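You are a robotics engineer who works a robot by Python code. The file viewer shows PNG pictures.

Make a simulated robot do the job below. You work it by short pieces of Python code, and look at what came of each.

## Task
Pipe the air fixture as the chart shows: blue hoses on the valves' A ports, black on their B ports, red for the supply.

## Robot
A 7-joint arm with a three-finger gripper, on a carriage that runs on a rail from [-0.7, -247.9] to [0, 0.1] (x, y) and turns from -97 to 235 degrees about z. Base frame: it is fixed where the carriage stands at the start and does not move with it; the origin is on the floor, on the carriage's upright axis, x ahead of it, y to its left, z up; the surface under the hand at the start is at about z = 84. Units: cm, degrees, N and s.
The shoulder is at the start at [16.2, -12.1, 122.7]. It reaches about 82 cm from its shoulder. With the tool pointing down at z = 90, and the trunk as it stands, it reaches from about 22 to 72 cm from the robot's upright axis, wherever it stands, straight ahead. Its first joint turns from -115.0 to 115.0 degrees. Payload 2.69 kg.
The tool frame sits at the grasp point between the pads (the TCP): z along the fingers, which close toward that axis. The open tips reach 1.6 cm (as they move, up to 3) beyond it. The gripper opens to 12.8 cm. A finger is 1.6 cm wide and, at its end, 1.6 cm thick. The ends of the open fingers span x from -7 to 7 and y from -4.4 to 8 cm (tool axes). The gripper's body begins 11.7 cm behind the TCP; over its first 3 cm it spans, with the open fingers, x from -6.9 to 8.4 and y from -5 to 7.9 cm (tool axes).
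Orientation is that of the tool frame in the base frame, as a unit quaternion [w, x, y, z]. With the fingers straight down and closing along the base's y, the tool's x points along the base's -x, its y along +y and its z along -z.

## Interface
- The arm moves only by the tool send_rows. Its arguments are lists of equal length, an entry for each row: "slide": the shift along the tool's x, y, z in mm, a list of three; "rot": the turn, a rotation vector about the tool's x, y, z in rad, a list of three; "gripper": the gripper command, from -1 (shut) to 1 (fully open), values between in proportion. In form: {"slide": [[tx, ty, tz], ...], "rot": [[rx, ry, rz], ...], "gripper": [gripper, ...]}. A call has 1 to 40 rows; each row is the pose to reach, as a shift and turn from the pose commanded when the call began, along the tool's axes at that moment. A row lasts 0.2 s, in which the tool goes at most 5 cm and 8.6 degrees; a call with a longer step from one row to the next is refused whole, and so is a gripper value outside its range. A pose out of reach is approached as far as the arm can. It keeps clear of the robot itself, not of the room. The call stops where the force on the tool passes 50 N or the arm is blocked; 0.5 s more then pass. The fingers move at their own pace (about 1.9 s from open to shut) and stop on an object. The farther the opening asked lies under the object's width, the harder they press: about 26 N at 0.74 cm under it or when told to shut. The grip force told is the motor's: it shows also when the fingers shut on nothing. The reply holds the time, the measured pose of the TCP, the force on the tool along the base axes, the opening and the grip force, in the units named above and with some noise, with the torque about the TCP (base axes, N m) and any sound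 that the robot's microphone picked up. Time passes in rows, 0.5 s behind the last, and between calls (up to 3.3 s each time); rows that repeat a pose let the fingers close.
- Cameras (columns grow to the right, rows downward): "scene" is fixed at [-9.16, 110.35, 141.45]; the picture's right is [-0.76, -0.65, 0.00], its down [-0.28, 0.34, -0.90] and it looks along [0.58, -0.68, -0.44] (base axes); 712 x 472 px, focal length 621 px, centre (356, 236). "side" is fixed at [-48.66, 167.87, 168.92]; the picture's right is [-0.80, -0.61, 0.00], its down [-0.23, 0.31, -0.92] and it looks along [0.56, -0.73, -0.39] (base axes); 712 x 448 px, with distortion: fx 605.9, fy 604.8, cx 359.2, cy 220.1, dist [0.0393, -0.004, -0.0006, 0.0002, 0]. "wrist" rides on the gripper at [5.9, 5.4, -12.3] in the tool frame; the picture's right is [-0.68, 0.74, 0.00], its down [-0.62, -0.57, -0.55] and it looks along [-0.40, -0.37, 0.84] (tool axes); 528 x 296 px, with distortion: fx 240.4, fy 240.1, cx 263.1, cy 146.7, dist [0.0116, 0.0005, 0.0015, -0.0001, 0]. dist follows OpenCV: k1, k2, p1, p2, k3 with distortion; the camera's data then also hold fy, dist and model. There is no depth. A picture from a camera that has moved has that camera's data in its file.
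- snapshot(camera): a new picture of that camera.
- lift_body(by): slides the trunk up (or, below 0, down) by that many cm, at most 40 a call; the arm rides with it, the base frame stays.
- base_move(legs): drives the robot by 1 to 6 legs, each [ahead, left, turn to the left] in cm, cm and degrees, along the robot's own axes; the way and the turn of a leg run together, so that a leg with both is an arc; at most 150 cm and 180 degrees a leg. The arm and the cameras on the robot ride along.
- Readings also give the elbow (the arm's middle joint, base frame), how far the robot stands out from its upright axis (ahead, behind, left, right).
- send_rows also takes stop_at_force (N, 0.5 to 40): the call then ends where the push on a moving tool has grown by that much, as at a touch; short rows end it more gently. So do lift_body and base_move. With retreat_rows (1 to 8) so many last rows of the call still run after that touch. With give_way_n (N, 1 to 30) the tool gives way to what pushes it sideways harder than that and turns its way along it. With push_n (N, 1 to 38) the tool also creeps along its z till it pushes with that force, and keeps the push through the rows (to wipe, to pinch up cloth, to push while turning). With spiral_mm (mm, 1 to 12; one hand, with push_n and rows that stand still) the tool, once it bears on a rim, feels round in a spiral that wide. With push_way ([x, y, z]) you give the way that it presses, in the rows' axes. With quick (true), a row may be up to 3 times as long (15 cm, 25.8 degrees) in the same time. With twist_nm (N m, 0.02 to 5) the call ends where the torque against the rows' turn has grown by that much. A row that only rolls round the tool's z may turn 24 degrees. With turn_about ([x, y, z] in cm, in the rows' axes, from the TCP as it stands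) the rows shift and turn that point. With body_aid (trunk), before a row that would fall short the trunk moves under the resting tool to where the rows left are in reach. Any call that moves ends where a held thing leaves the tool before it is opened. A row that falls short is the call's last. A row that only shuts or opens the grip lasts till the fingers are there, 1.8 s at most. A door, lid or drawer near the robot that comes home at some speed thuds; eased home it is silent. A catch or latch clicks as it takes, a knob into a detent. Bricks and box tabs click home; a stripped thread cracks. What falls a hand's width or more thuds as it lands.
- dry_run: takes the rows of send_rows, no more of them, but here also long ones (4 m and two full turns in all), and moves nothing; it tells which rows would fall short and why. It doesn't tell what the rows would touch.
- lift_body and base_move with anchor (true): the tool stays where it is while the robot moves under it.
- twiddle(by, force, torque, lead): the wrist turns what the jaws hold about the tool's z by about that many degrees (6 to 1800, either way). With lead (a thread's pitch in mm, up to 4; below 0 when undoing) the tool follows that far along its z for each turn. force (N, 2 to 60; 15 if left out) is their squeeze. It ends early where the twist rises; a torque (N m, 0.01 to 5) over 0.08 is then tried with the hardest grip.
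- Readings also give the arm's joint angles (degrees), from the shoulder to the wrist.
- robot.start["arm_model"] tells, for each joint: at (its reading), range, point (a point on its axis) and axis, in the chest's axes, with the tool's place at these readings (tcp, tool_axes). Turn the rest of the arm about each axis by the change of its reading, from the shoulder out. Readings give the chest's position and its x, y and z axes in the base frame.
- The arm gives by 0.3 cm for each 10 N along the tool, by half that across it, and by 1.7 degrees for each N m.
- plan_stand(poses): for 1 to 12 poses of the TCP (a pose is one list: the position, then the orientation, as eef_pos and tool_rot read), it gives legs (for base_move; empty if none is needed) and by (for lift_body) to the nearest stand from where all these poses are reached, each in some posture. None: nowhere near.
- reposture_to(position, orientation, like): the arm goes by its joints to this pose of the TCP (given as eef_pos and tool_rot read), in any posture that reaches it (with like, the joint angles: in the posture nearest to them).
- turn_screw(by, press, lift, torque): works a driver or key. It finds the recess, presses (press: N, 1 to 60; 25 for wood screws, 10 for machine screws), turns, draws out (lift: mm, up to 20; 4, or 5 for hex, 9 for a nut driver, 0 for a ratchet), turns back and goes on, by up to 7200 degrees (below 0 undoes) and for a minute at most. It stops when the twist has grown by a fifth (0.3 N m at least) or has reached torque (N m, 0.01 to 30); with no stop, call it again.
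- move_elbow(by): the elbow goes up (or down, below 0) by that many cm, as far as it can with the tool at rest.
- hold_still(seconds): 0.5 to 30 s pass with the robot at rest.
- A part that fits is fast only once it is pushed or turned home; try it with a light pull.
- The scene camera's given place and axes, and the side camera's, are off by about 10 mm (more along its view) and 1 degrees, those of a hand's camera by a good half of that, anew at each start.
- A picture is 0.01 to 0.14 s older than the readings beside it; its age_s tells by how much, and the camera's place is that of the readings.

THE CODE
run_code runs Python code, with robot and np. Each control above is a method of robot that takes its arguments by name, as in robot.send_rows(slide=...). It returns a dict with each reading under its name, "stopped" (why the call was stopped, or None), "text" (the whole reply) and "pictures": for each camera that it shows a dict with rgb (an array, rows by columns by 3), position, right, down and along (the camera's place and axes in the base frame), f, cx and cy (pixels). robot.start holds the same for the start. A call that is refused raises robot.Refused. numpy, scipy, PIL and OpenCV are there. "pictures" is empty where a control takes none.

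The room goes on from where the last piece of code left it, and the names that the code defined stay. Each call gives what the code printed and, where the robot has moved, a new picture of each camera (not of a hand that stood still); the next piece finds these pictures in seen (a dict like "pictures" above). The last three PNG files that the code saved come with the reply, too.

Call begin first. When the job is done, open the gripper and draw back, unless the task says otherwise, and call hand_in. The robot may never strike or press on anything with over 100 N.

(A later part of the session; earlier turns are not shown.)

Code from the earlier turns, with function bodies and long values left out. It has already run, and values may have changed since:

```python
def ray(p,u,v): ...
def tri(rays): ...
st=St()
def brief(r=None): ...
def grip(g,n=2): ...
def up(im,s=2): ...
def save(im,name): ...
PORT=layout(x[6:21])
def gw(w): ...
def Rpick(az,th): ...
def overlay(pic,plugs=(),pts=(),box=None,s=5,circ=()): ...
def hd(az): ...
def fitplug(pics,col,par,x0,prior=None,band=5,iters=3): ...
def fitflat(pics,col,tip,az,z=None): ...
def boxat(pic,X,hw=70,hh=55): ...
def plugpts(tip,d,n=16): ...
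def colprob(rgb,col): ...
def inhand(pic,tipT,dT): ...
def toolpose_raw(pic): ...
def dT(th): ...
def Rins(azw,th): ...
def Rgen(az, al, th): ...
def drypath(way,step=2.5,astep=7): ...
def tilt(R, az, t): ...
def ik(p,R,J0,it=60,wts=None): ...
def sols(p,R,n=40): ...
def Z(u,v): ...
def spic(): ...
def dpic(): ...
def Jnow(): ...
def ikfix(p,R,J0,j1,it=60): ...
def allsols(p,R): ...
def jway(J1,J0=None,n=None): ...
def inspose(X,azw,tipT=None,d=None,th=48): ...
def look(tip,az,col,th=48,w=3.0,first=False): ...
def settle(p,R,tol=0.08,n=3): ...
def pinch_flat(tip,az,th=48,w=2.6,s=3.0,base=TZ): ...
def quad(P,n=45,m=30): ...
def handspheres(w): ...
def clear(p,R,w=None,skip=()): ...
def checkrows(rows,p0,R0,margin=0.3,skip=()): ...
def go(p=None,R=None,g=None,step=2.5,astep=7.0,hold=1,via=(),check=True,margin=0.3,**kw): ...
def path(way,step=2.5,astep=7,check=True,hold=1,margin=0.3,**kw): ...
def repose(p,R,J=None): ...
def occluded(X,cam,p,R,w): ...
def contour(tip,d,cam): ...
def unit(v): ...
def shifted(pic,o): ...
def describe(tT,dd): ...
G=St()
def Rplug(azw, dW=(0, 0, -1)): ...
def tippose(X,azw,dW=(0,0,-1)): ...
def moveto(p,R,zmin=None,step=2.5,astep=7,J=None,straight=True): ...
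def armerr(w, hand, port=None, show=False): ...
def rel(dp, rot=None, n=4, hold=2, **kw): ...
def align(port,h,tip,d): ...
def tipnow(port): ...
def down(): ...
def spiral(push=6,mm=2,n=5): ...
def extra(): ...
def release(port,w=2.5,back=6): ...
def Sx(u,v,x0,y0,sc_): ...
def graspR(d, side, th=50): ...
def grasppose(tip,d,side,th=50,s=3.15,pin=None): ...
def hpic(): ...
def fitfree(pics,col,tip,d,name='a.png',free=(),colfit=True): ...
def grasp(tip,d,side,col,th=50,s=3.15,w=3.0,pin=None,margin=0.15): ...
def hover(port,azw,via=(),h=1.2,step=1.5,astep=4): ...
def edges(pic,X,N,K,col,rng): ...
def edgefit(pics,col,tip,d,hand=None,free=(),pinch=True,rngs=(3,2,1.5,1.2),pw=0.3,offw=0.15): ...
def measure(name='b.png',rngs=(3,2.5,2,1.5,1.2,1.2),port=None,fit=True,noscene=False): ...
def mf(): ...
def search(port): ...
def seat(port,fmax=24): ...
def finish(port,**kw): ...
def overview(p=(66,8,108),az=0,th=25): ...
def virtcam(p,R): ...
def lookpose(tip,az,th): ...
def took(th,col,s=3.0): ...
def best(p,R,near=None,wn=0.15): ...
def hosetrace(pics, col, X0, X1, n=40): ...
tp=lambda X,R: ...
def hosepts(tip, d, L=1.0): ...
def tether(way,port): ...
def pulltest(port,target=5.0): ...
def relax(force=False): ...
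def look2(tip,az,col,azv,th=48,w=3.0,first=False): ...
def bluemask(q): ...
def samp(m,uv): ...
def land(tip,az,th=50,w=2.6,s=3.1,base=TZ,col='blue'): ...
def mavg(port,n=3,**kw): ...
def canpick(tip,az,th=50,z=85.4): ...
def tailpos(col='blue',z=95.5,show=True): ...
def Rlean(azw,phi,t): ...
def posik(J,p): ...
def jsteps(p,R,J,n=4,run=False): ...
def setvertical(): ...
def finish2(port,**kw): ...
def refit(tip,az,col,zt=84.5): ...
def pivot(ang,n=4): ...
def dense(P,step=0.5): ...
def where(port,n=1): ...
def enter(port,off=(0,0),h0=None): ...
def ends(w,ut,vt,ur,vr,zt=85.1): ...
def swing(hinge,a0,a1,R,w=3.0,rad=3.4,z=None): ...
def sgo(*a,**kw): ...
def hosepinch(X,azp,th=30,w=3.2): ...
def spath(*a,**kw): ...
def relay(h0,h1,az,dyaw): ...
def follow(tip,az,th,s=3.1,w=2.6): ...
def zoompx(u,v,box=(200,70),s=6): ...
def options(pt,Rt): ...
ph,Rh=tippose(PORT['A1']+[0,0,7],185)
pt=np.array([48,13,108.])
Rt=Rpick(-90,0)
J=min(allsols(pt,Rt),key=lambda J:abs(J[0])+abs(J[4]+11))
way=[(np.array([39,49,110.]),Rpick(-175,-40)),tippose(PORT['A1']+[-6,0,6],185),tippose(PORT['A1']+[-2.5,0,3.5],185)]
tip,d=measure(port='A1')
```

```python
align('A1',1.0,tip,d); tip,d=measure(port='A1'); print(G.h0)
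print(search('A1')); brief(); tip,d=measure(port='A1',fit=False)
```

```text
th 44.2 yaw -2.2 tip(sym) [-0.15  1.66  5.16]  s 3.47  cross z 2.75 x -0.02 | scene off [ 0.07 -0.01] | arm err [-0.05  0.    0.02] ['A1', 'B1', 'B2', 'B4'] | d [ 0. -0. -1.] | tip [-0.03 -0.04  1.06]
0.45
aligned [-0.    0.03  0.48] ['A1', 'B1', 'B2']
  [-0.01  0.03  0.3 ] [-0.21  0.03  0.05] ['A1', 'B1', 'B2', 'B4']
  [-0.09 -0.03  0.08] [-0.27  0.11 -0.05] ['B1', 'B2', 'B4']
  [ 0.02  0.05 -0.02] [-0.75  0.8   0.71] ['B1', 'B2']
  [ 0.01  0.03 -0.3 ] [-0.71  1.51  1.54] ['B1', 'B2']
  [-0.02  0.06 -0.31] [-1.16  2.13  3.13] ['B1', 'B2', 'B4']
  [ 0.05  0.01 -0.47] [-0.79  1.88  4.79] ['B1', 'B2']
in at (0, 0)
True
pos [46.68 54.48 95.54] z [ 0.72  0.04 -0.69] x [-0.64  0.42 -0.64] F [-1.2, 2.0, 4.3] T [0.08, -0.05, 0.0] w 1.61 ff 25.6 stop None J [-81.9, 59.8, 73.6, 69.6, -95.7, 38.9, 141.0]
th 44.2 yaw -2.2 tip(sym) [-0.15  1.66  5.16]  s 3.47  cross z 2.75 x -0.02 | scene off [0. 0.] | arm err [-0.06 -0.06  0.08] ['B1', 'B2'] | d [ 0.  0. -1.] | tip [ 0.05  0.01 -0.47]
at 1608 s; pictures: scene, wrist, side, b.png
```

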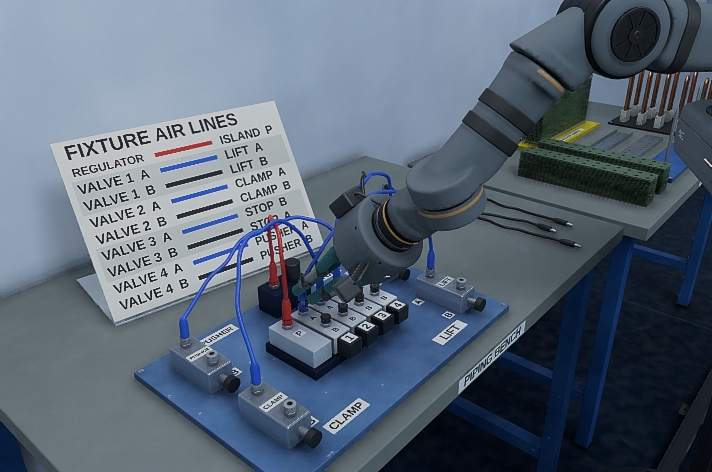

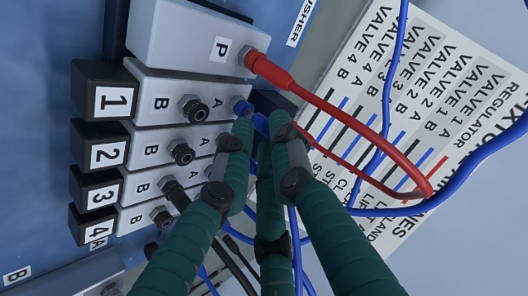

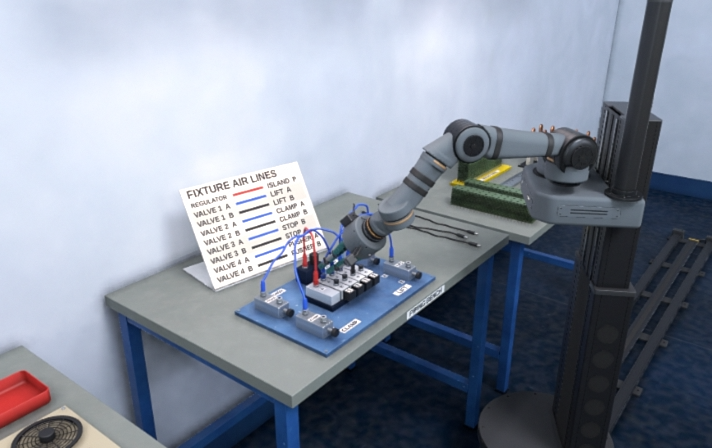

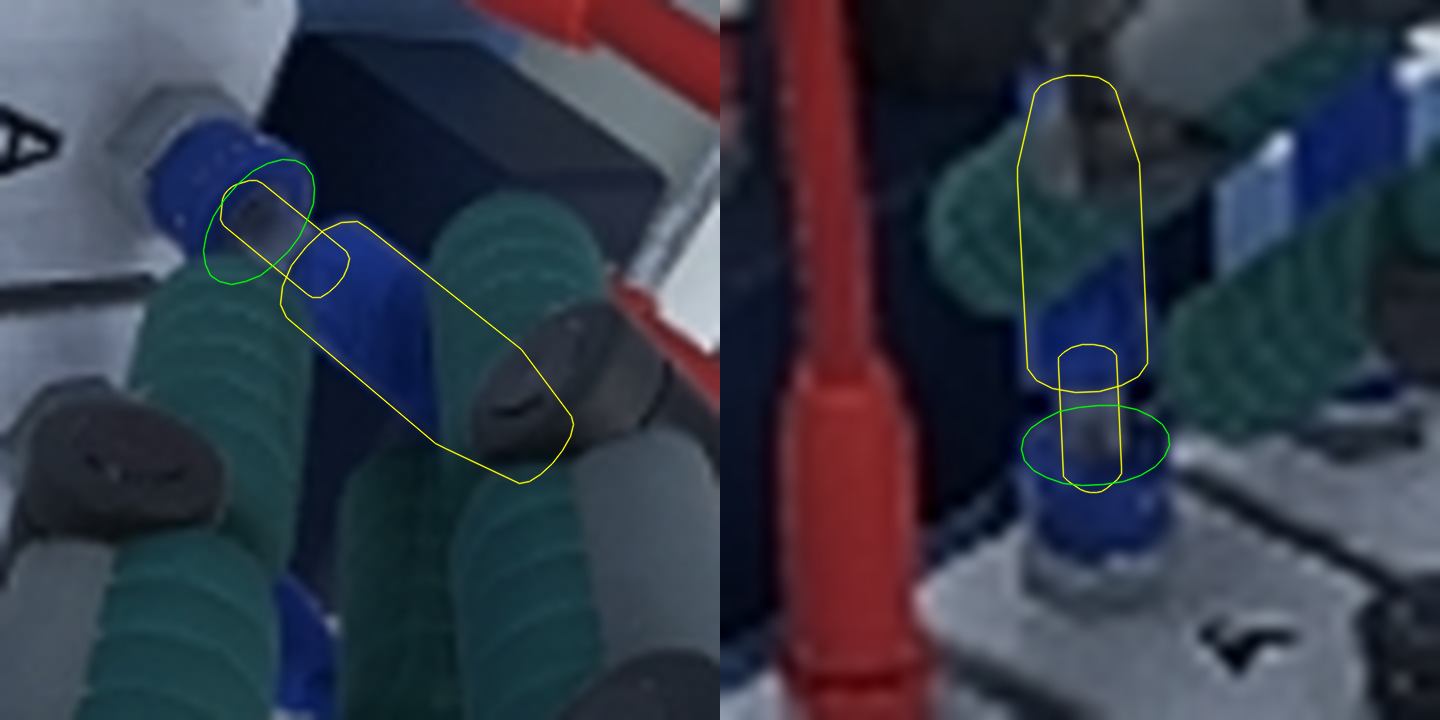

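```python
def seat(port,fmax=24):
    snapd=False; w0=st.r['width']
    for k in range(16):
        F=mf(); lat=np.clip(F[:2]*0.015,-0.05,0.05)
        rel([lat[0],lat[1],-0.22],n=1,hold=2); x=extra(); e=where(port); F=mf(); print(' ',e,F,st.r['width'],x)
        if any('snap' in l for l in x): snapd=True; break
        if F[2]>fmax or e[2]<-1.8: break
        if st.r['width']<min(w0-0.07,1.54): print('SLIPPING'); break
    return snapd
F=mf(); rel([F[0]*0.03,F[1]*0.03,0],n=1,hold=3); print(mf())
finish2('A1',w=2.4,back=5)
```

```text
[-1.28  1.39  4.19]
  [ 0.06  0.02 -0.7 ] [-0.85  0.85  4.13] 1.61 []
  [ 0.06  0.01 -0.8 ] [-0.74  0.35  5.26] 1.61 []
  [-0.    0.07 -0.78] [-0.75  0.57  7.81] 1.61 []
  [ 0.04  0.08 -0.88] [-1.15 -0.45 11.17] 1.61 []
  [ 0.12  0.05 -0.99] [-0.8   0.2  13.13] 1.61 []
  [ 0.06  0.12 -1.  ] [-0.14  0.27 15.03] 1.61 []
  [ 0.06  0.2  -1.42] [-1.03  0.19 12.34] 1.61 ['heard: snap']
th 44.2 yaw -2.2 tip(sym) [-0.15  1.66  5.16]  s 3.47  cross z 2.75 x -0.02 | scene off [0. 0.] | arm err [0. 0. 0.] [] | d [ 0.02  0.   -1.  ] | tip [ 0.05  0.16 -1.39]
unloaded [-0.01  0.1  -1.4 ] [-0.17  0.77  4.  ]
pull [-0.08  0.11 -1.38] [-0.73 -0.2  -7.37] []
holds True
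open 2.38 [-0.63, -0.16, -0.01] []
pos [43.29 54.25 97.96] z [ 0.72  0.04 -0.7 ] x [-0.64  0.42 -0.64] F [0.7, -0.2, -1.2] T [0.05, 0.02, -0.02] w 2.38 ff 0.1 stop None J [-87.9, 63.2, 68.2, 75.4, -94.4, 40.5, 141.3]
at 1623 s; pictures: scene, wrist, side, b.png
```

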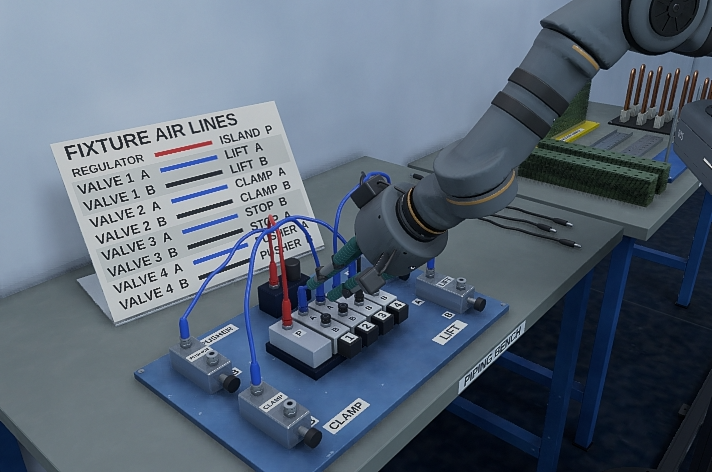

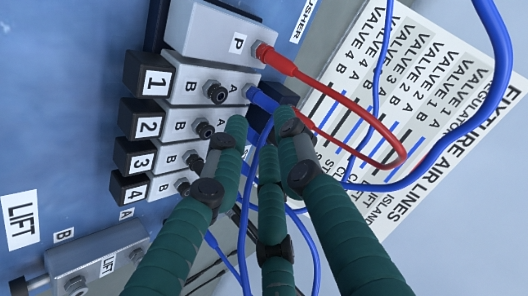

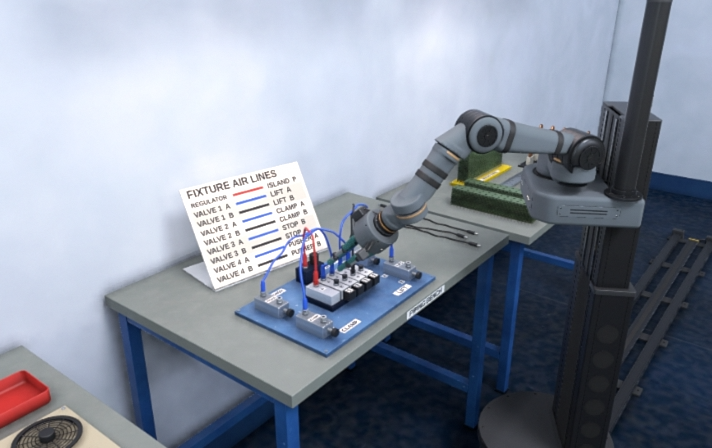

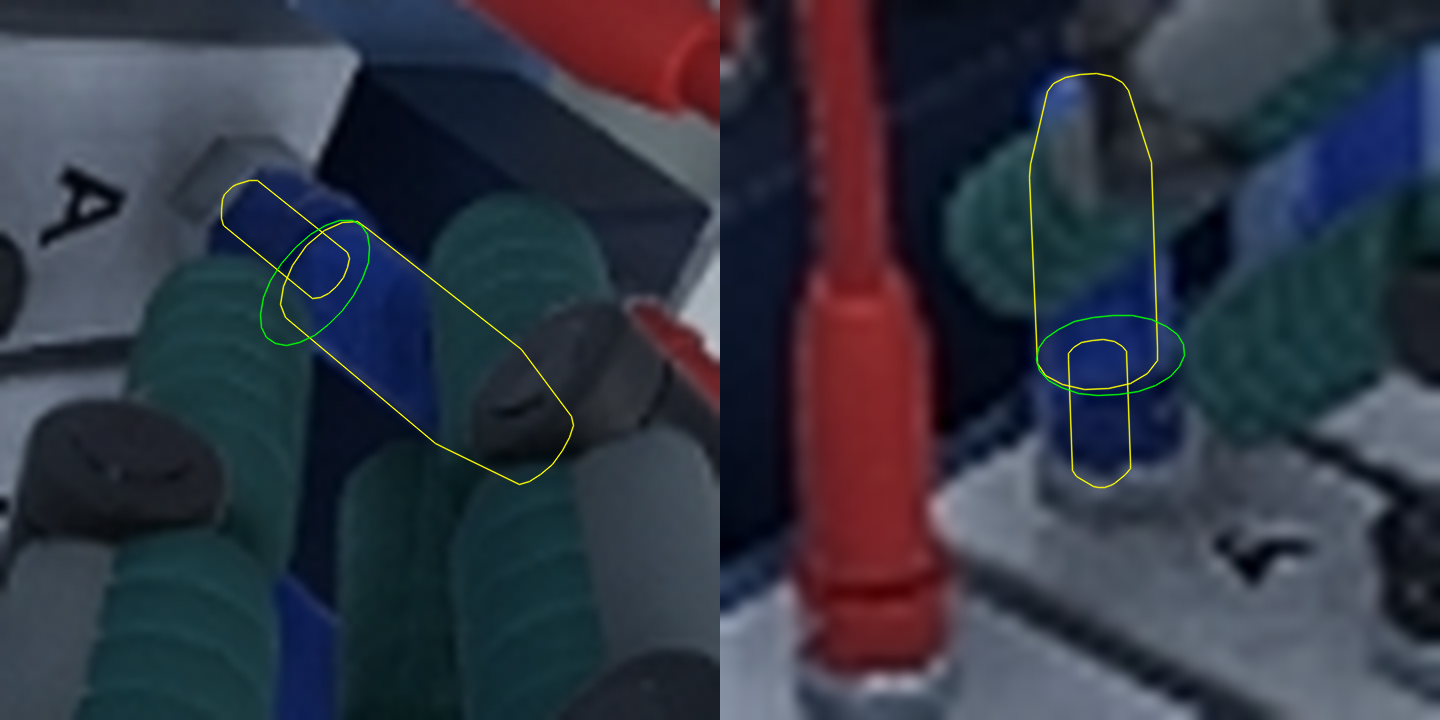

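```python
sgo(st.p-5*st.R[:,2],step=1,stop_at_force=4); sgo(st.p+[-3,-2,7],step=1.5,hold=3); brief()
w=hpic(); s=spic()
save(up(s['rgb'][160:380,230:490],4),'a.png'); save(up(w['rgb'][0:296,100:400],3),'b.png')
```

```text
pos [ 36.64  52.12 108.46] z [ 0.72  0.03 -0.7 ] x [-0.64  0.42 -0.64] F [0.2, -0.2, -0.2] T [-0.02, 0.0, 0.0] w 2.38 ff 0.0 stop None J [-96.7, 67.5, 47.8, 91.9, -87.3, 44.6, 134.3]
at 1627 s; pictures: scene, wrist, side, a.png, b.png
```

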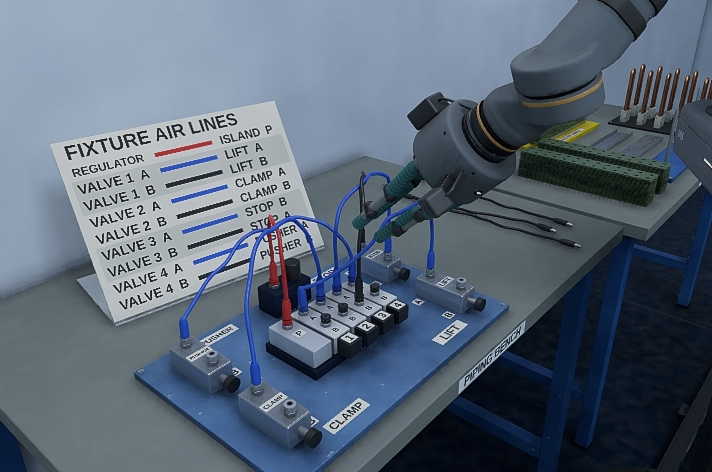

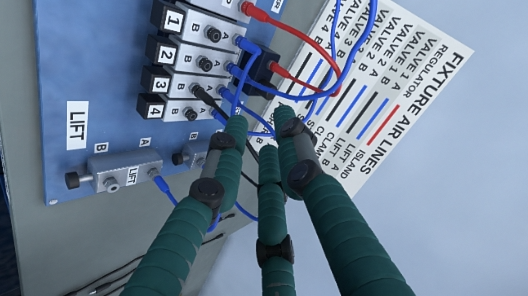

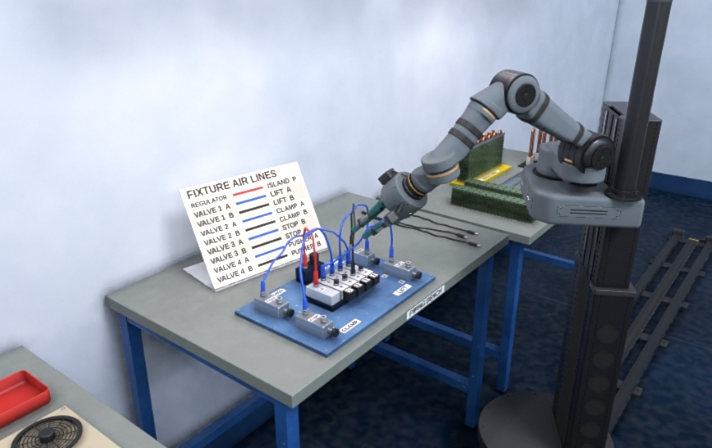

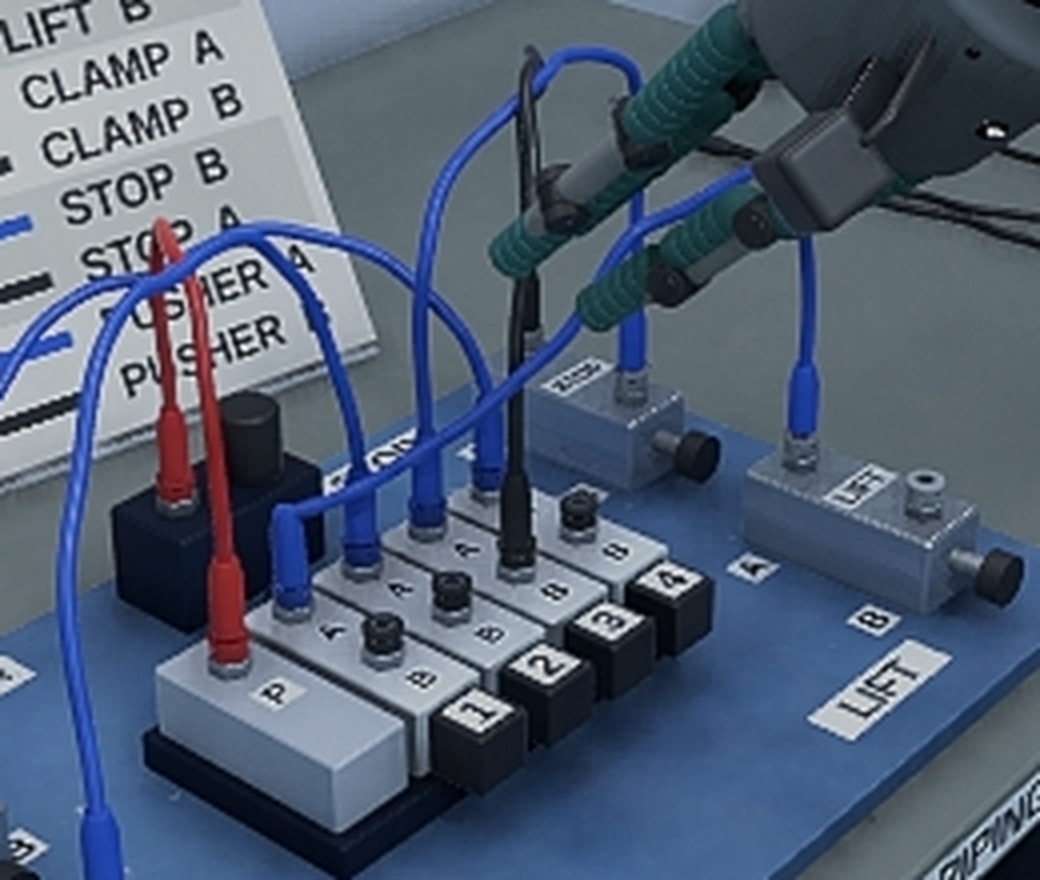

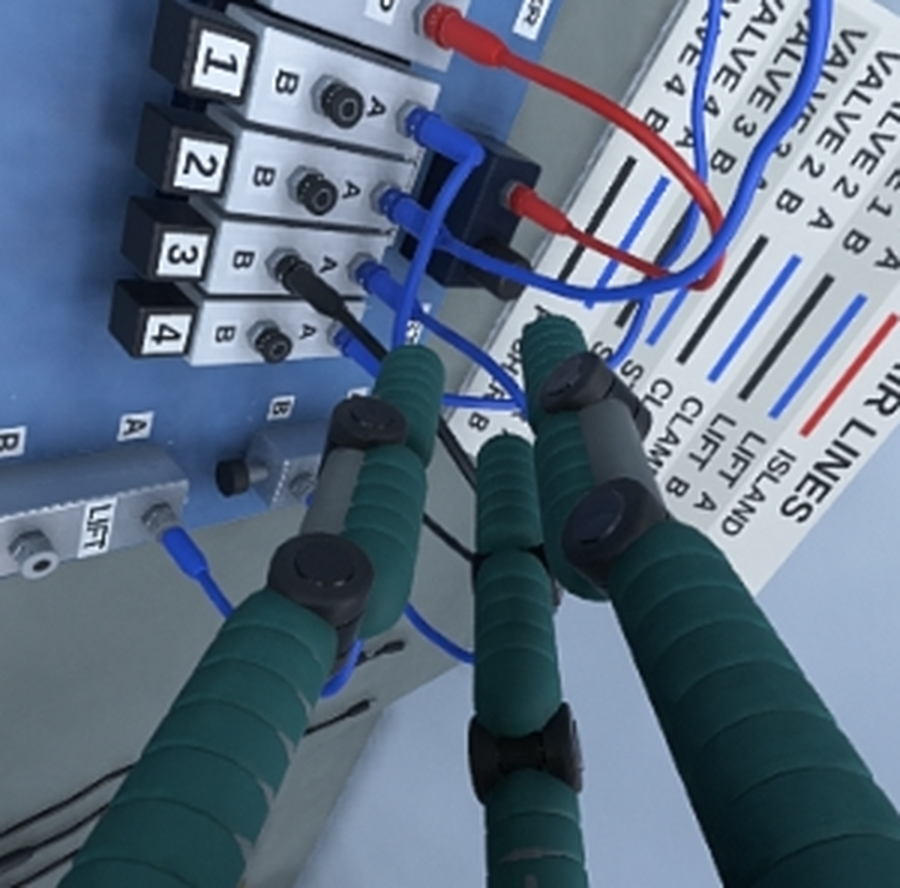

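```python
tipK=np.array([30,-2.4,84.5])
pl,Rl=lookpose(tipK,180,48); print(pl)
for x in [((34,11),-60),((34,11),-75),((34,11),-90),((34,11),-110),((31,12),-100)]: print(x,canpick(x[0],x[1],44))
way=[(np.array([34,35,114.]),Rpick(185,-25)),(np.array([35,15,112.]),Rpick(183,0)),(np.array([35,2,102.]),Rpick(180,35)),(pl+[0,0,3],Rl)]
print(drypath(way,2,5)[:400])
print([np.round(J) for J in allsols(pl,Rl)])
```

```text
[33.61 -5.4  91.05]
((34, 11), -60) (19, array([  0., -50.,  76., 132., -79.,  32.,  61.]), [(5.64, 'rodL'), (6.6, 'cylL')])
((34, 11), -75) (18, array([   0.,  -38.,   74.,  124.,  137.,  -37., -121.]), [(3.74, 'LB'), (3.76, 'cylL')])
((34, 11), -90) (17, array([-15.,  -4.,  73., 118., -61.,  42.,  31.]), [(2.72, 'LB'), (3.42, 'LA')])
((34, 11), -110) (16, array([-15.,   9.,  74., 105., -47.,  52.,  15.]), [(2.21, 'LA'), (4.41, 'cylL')])
((31, 12), -100) (17, array([ -15.,   -3.,   73.,  115.,  154.,  -43., -132.]), [(2.59, 'LB'), (3.09, 'LA')])
every row is in reach
[array([-30.,  88.,  87.,  51., -53., 105., -21.]), array([-15.,  73.,  79.,  72., -46.,  88.,  -9.]), array([  0.,  55.,  75.,  87., -41.,  77.,   0.]), array([ 15.,  36.,  73.,  96., -36.,  69.,   7.]), array([ 30.,  15.,  72., 101., -30.,  64.,  11.]), array([ 45.,  -7.,  72., 102., -24.,  64.,  12.]), array([ 60., -29.,  72.,  98., -19.,  67.,  11.]), array([ 75., -49.,  74.,  90., -18.,  75.,  10.]), array([  75.,  -49.,   74.,   90., -156.,  -75., -128.])]
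at 1627 s; pictures: scene, wrist, side
```

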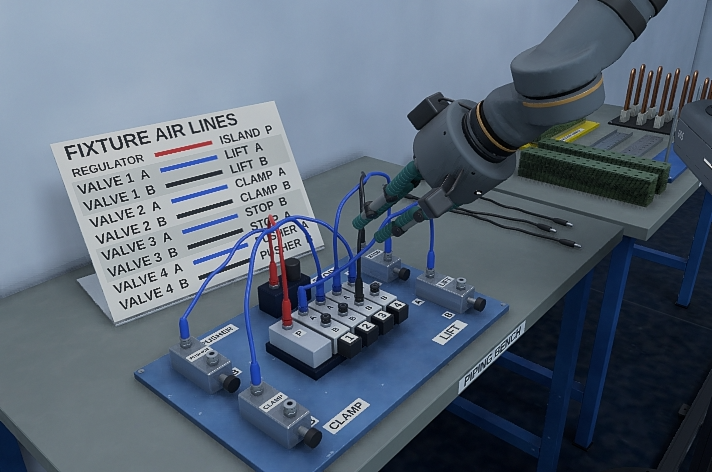

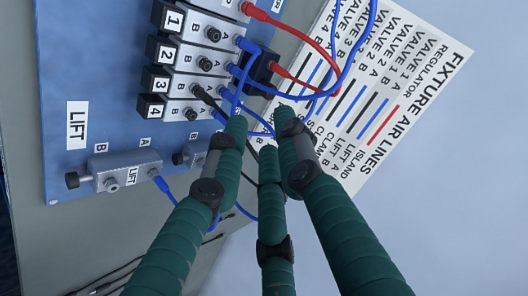

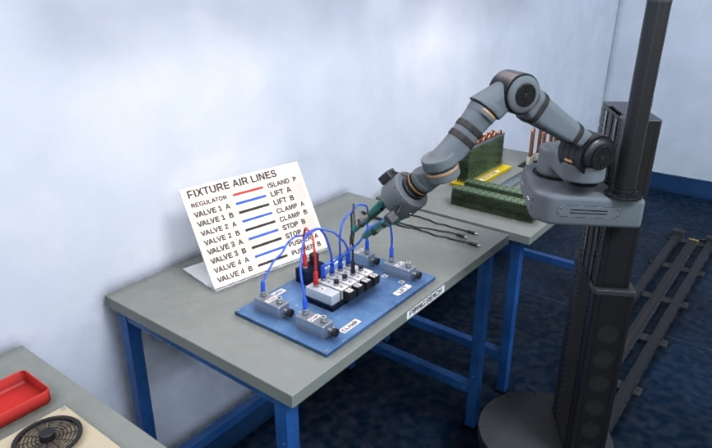

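```python
st.g=gw(3.0)
spath([(st.p+[-2,-3,5],st.R)]+way,step=2,astep=5,hold=1); brief()
sgo(pl,Rl,step=1.2,hold=3); brief()
w=hpic(); t1,a1,e=fitflat([w],'black',tipK,180); print(t1,a1,e)
bx=boxat(w,t1-2.5*hd(a1),50,40); print(bx)
save(overlay(w,[(t1,hd(a1))],box=bx,s=9),'a.png')
```

```text
pos [33.61 -5.4  94.17] z [-0.74 -0.   -0.67] x [-0.58  0.5   0.64] F [0.9, 0.5, 0.0] T [0.03, -0.05, 0.02] w 2.94 ff 0.0 stop None J [3.2, 50.8, 68.6, 93.6, -40.8, 76.2, 0.6]
pos [33.6  -5.31 90.86] z [-0.74  0.   -0.67] x [-0.58  0.5   0.64] F [-0.2, -0.1, 0.0] T [-0.03, 0.02, -0.02] w 2.94 ff 0.1 stop None J [4.3, 49.7, 74.3, 89.6, -40.0, 74.2, 2.1]
[29.87 -2.58 84.5 ] 181.34352814822876 0.3132086463655473
(269, 58, 369, 138)
at 1637 s; pictures: scene, wrist, side, a.png
```

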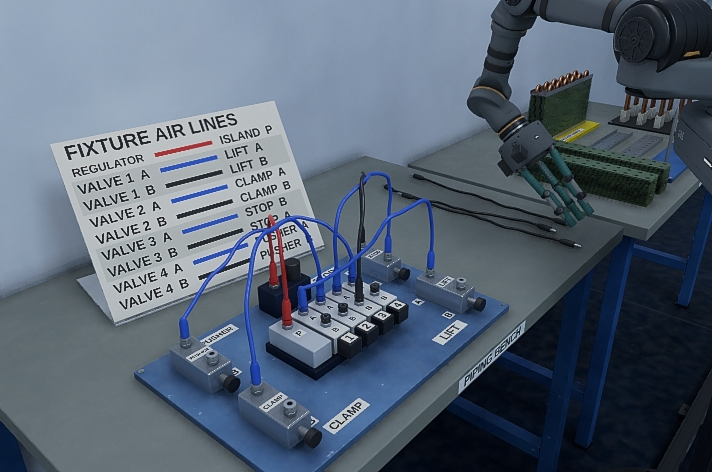

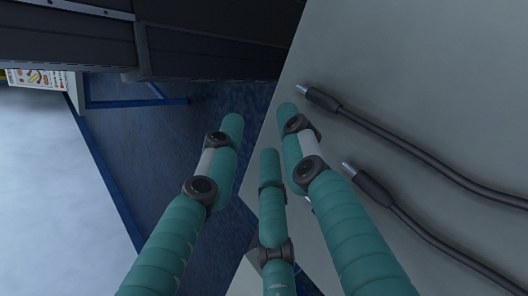

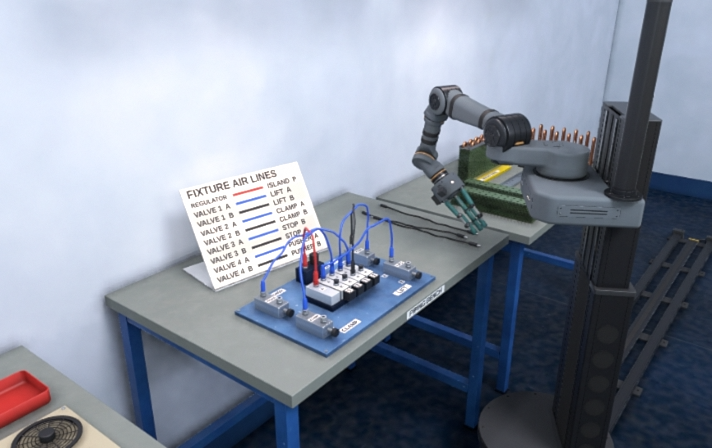

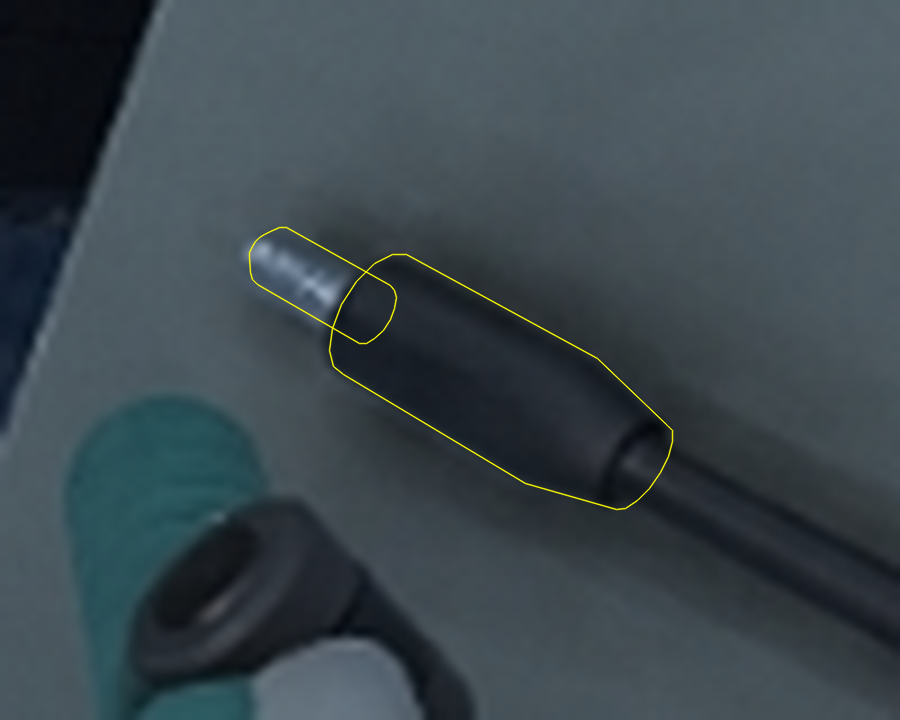

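```python
print(land(t1,a1,48,2.5,3.1,col='black')); brief()
```

```text
STOPPED stopped in row 8: the force on the tool changed by as much as was asked; the commanded pose now lies on the row's line, as far along as the tool got
touch at [34.62 -2.56 87.28] expected [34.57 -2.47] 87.23
True
pos [34.63 -2.54 87.27] z [-0.75 -0.02 -0.67] x [-0.59  0.49  0.64] F [0.6, -0.3, 7.2] T [0.06, 0.06, 0.01] w 2.45 ff 0.1 stop None J [3.2, 45.6, 81.6, 83.6, -37.0, 73.4, 4.1]
at 1643 s; pictures: scene, wrist, side, a.png
```

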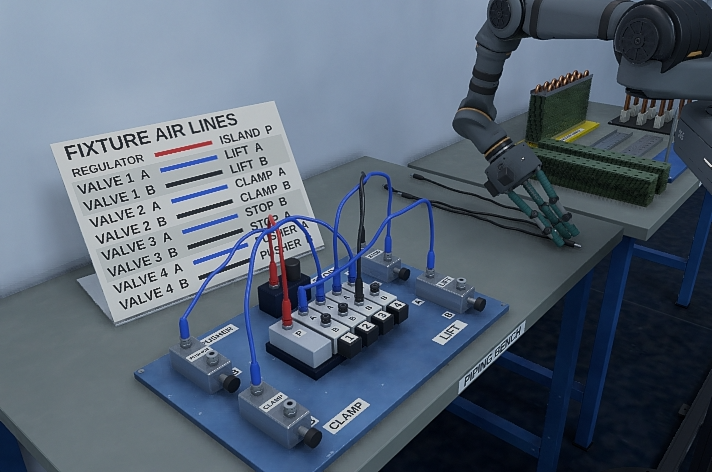

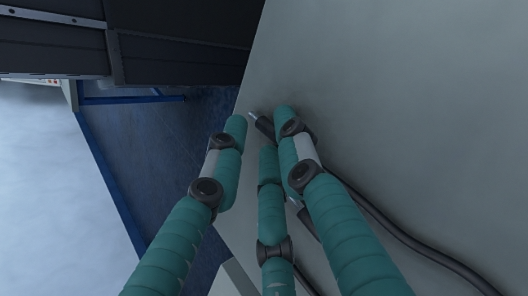

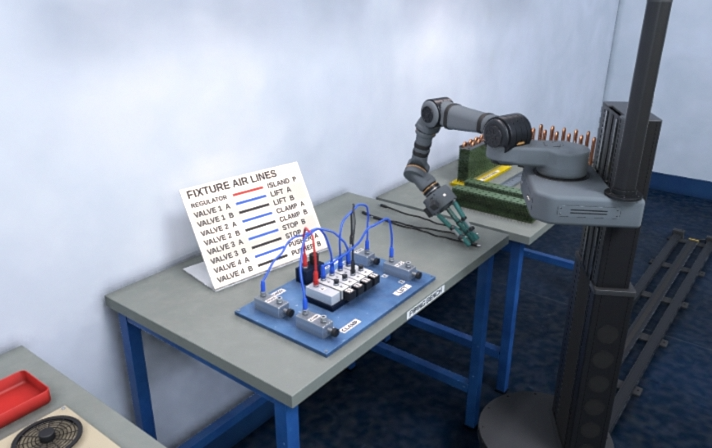

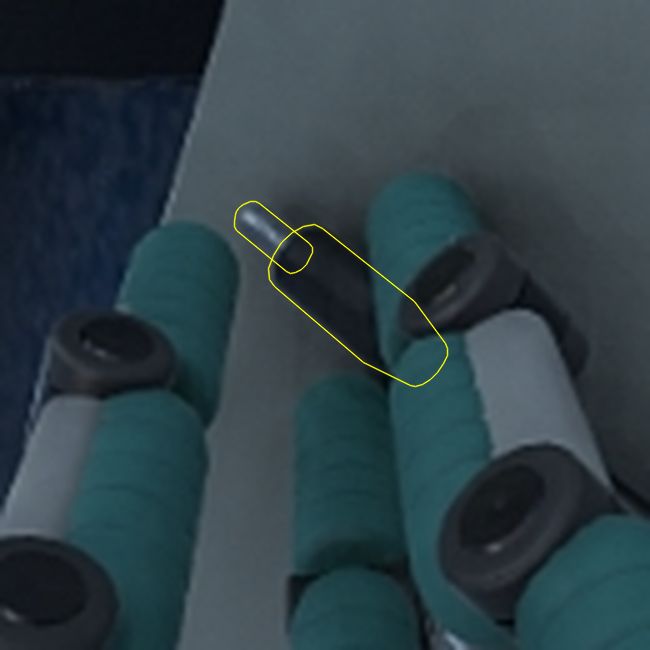

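```python
grip(-1,3); brief()
sgo(st.p+[1.5,0.5,4],step=0.7,hold=2,check=False); brief()
tip,d=measure()
```

```text
pos [34.56 -2.45 87.1 ] z [-0.75 -0.02 -0.67] x [-0.59  0.49  0.65] F [1.1, -0.4, 0.5] T [0.02, 0.0, 0.02] w 1.67 ff 26.2 stop None J [3.4, 45.6, 81.8, 83.5, -36.9, 73.2, 4.1]
pos [35.91 -2.13 91.02] z [-0.75 -0.02 -0.67] x [-0.59  0.49  0.65] F [-0.5, 0.9, 0.4] T [0.0, 0.03, 0.02] w 1.67 ff 25.5 stop None J [3.6, 44.0, 75.3, 86.0, -37.0, 78.2, 1.5]
th 45.8 yaw 2.5 tip(sym) [0.12 1.42 5.16]  s 3.21  cross z 2.86 x -0.02 | scene off [-0.68 -0.31] | arm err [0. 0. 0.] [] | d [-1.   -0.07  0.04] | tip [31.22 -2.2  88.77]
at 1646 s; pictures: scene, wrist, side, b.png
```

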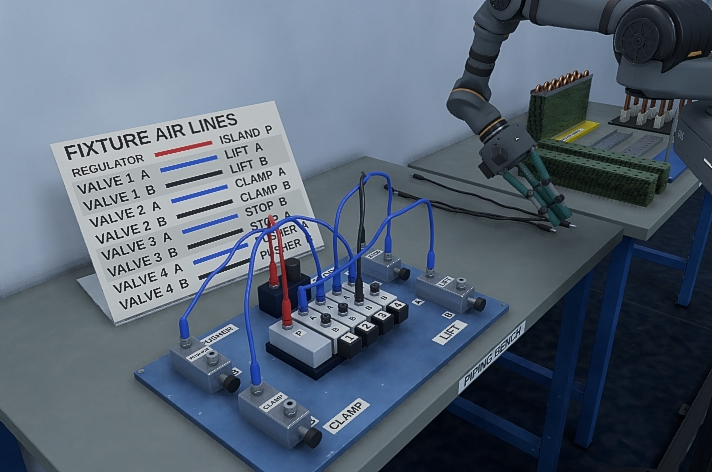

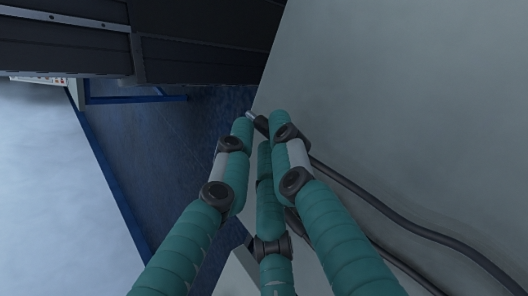

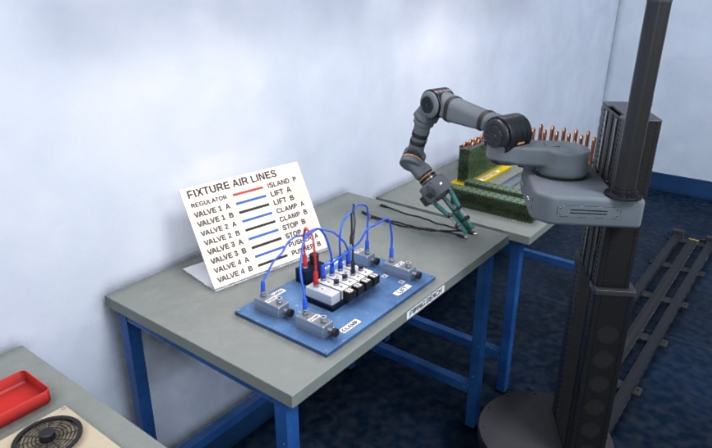

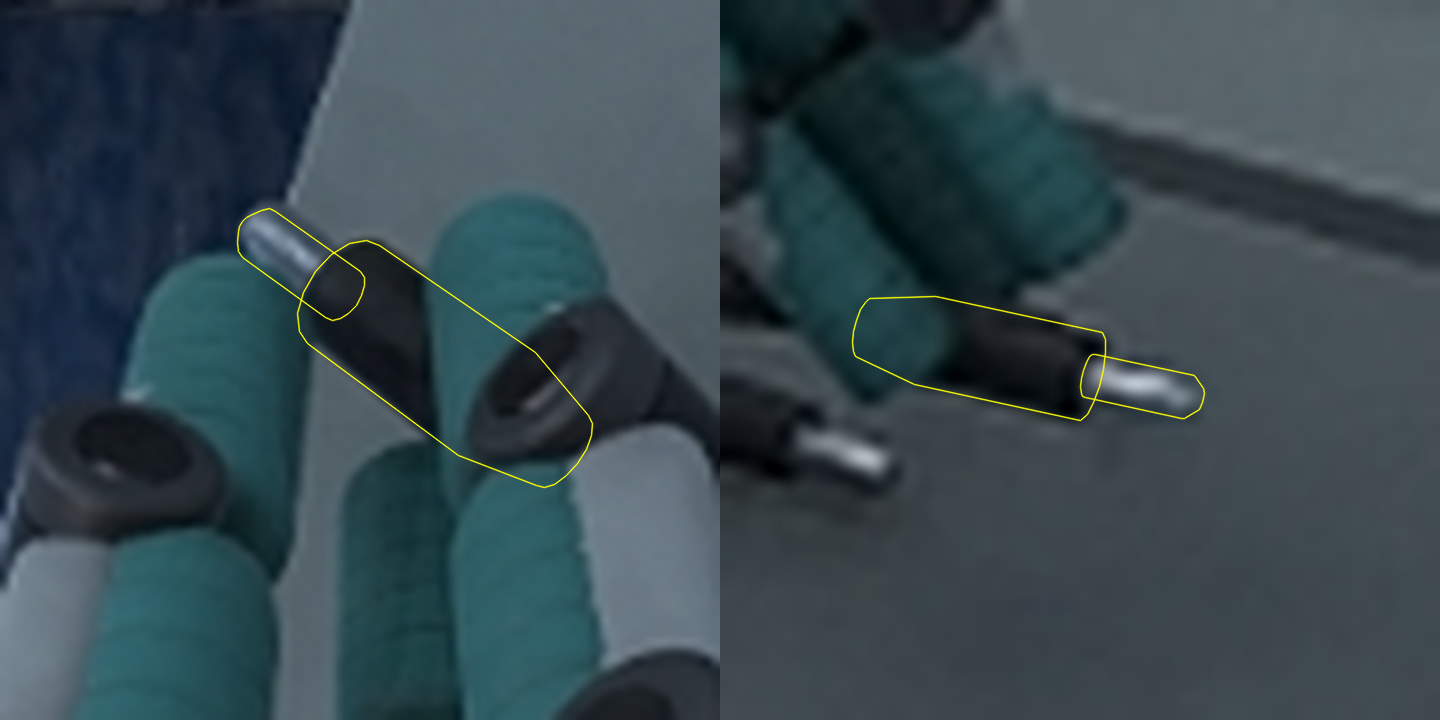

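```python
way=[(np.array([38,1,100.]),Rpick(175,30)),(np.array([35,4,110.]),Rpick(160,5)),(np.array([32,13,112.]),Rpick(125,0)),(np.array([31,25,112.]),Rpick(105,0))]
way2=[(np.array([31,36,111.]),Rlean(130,-80,35)),(np.array([36,42,105.]),Rlean(170,-90,15)),tippose(PORT['B4']+[-3,0,3.5],184)]
print(drypath(way+way2,2,5)[:500])
for p_,R_ in way2: print(R_[:,2],R_@G.d)
```

```text
every row is in reach
[ 0.41  0.01 -0.91] [-0.1   0.56 -0.82]
[ 0.69  0.07 -0.72] [ 0.    0.26 -0.97]
[ 0.7   0.05 -0.72] [ 0.  0. -1.]
at 1646 s; pictures: scene, wrist, side
```

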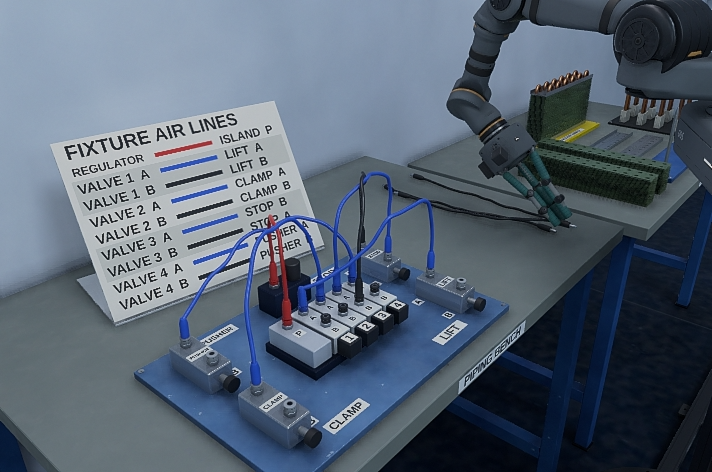

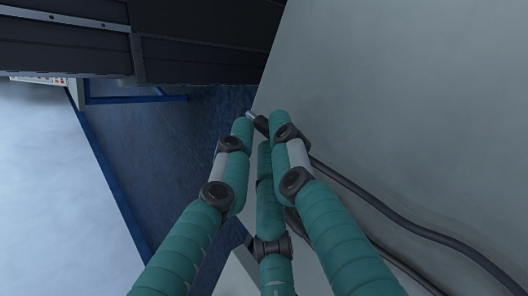

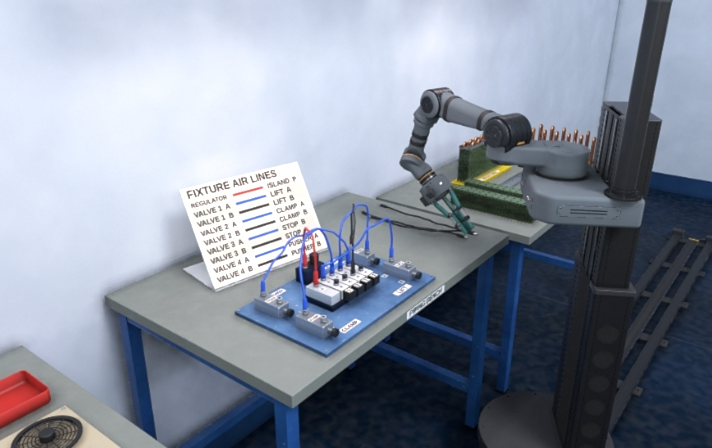

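```python
spath(way,step=1.2,astep=3.5,hold=5); brief()
```

```text
pos [ 31.15  25.02 112.04] z [ 0.01  0.   -1.  ] x [0.26 0.97 0.  ] F [-0.6, 0.0, -0.1] T [0.02, -0.01, -0.02] w 1.67 ff 26.0 stop None J [-53.3, 68.7, 6.3, 131.5, -12.6, 48.7, 107.0]
at 1656 s; pictures: scene, wrist, side
```

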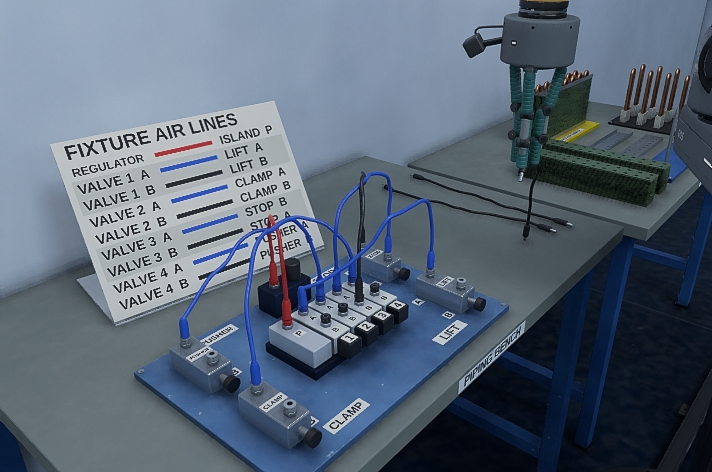

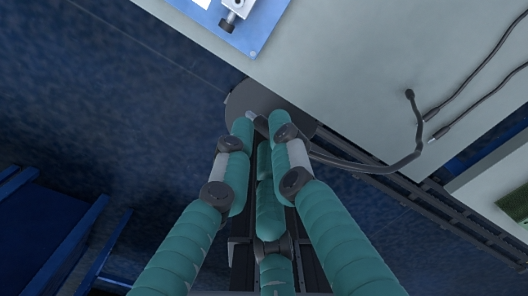

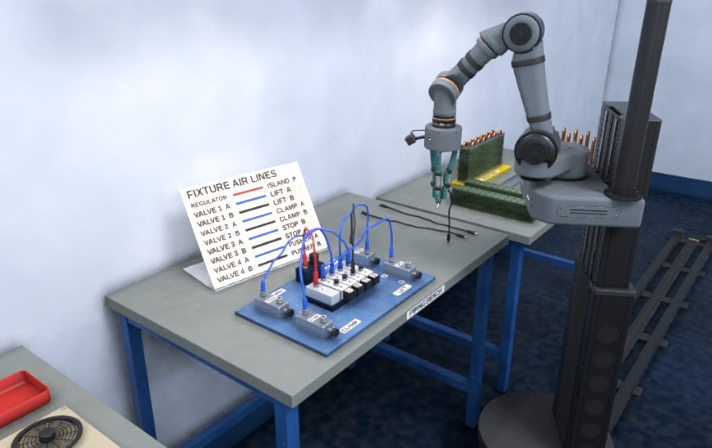

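```python
w=hpic(); s=spic()
save(np.hstack([up(w['rgb'][60:140,370:450],8),up(s['rgb'][190:270,490:570],8)]),'a.png')
print(tri([ray(w,409,92),ray(s,525,240)]),tri([ray(w,411,98),ray(s,528,222)]))
```

```text
(array([40.13,  0.18, 83.81]), [0.15937631268931166, 0.15937631268930944]) (array([39.23,  2.56, 88.9 ]), [0.12836493914613456, 0.12836493914615435])
at 1656 s; pictures: a.png
```

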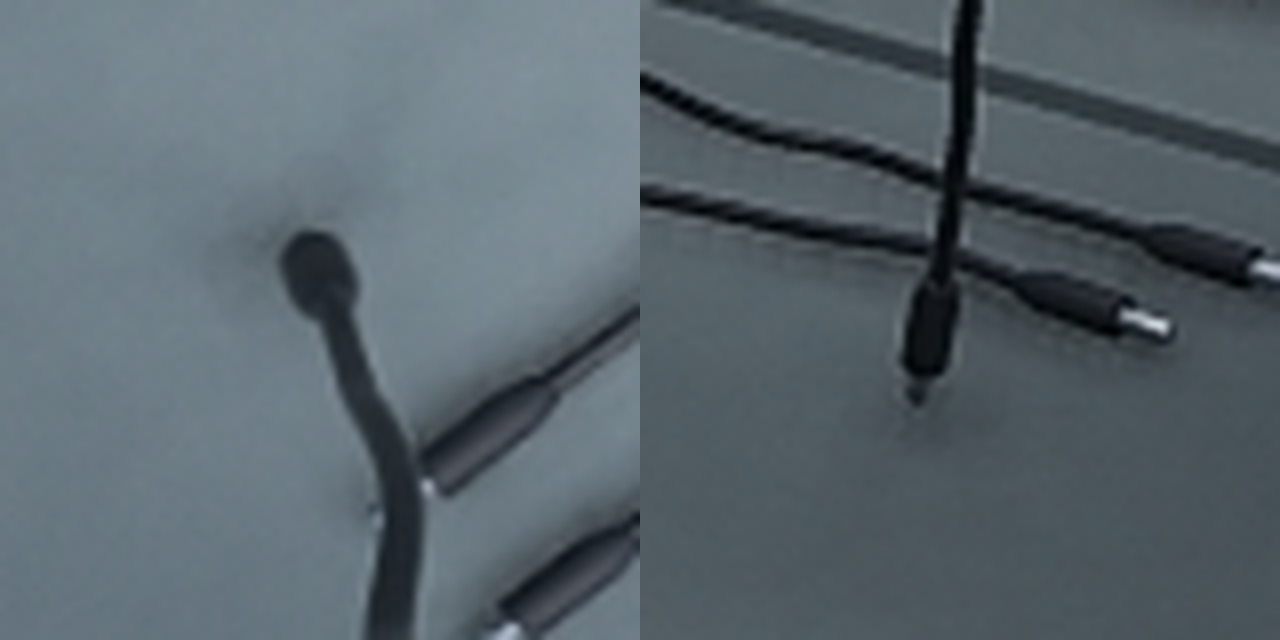

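```python
way2=[(np.array([30,35,112.]),Rpick(105,0)),(np.array([27.5,39.5,108.5]),Rpick(108,-2))]
print(drypath(way2,2,5)[:300])
spath(way2,step=0.8,astep=3,hold=6); brief()
w=hpic(); s=spic()
save(np.hstack([up(w['rgb'][20:180,320:480],4),up(s['rgb'][210:290,460:540],8)]),'a.png')
```

```text
every row is in reach
pos [ 27.34  39.66 108.66] z [ 0.01 -0.03 -1.  ] x [ 0.21  0.98 -0.03] F [-0.1, 0.3, 0.0] T [-0.02, 0.03, 0.02] w 1.67 ff 26.2 stop None J [-68.0, 56.1, 23.4, 115.1, -15.6, 49.2, 133.7]
at 1662 s; pictures: scene, wrist, side, a.png
```

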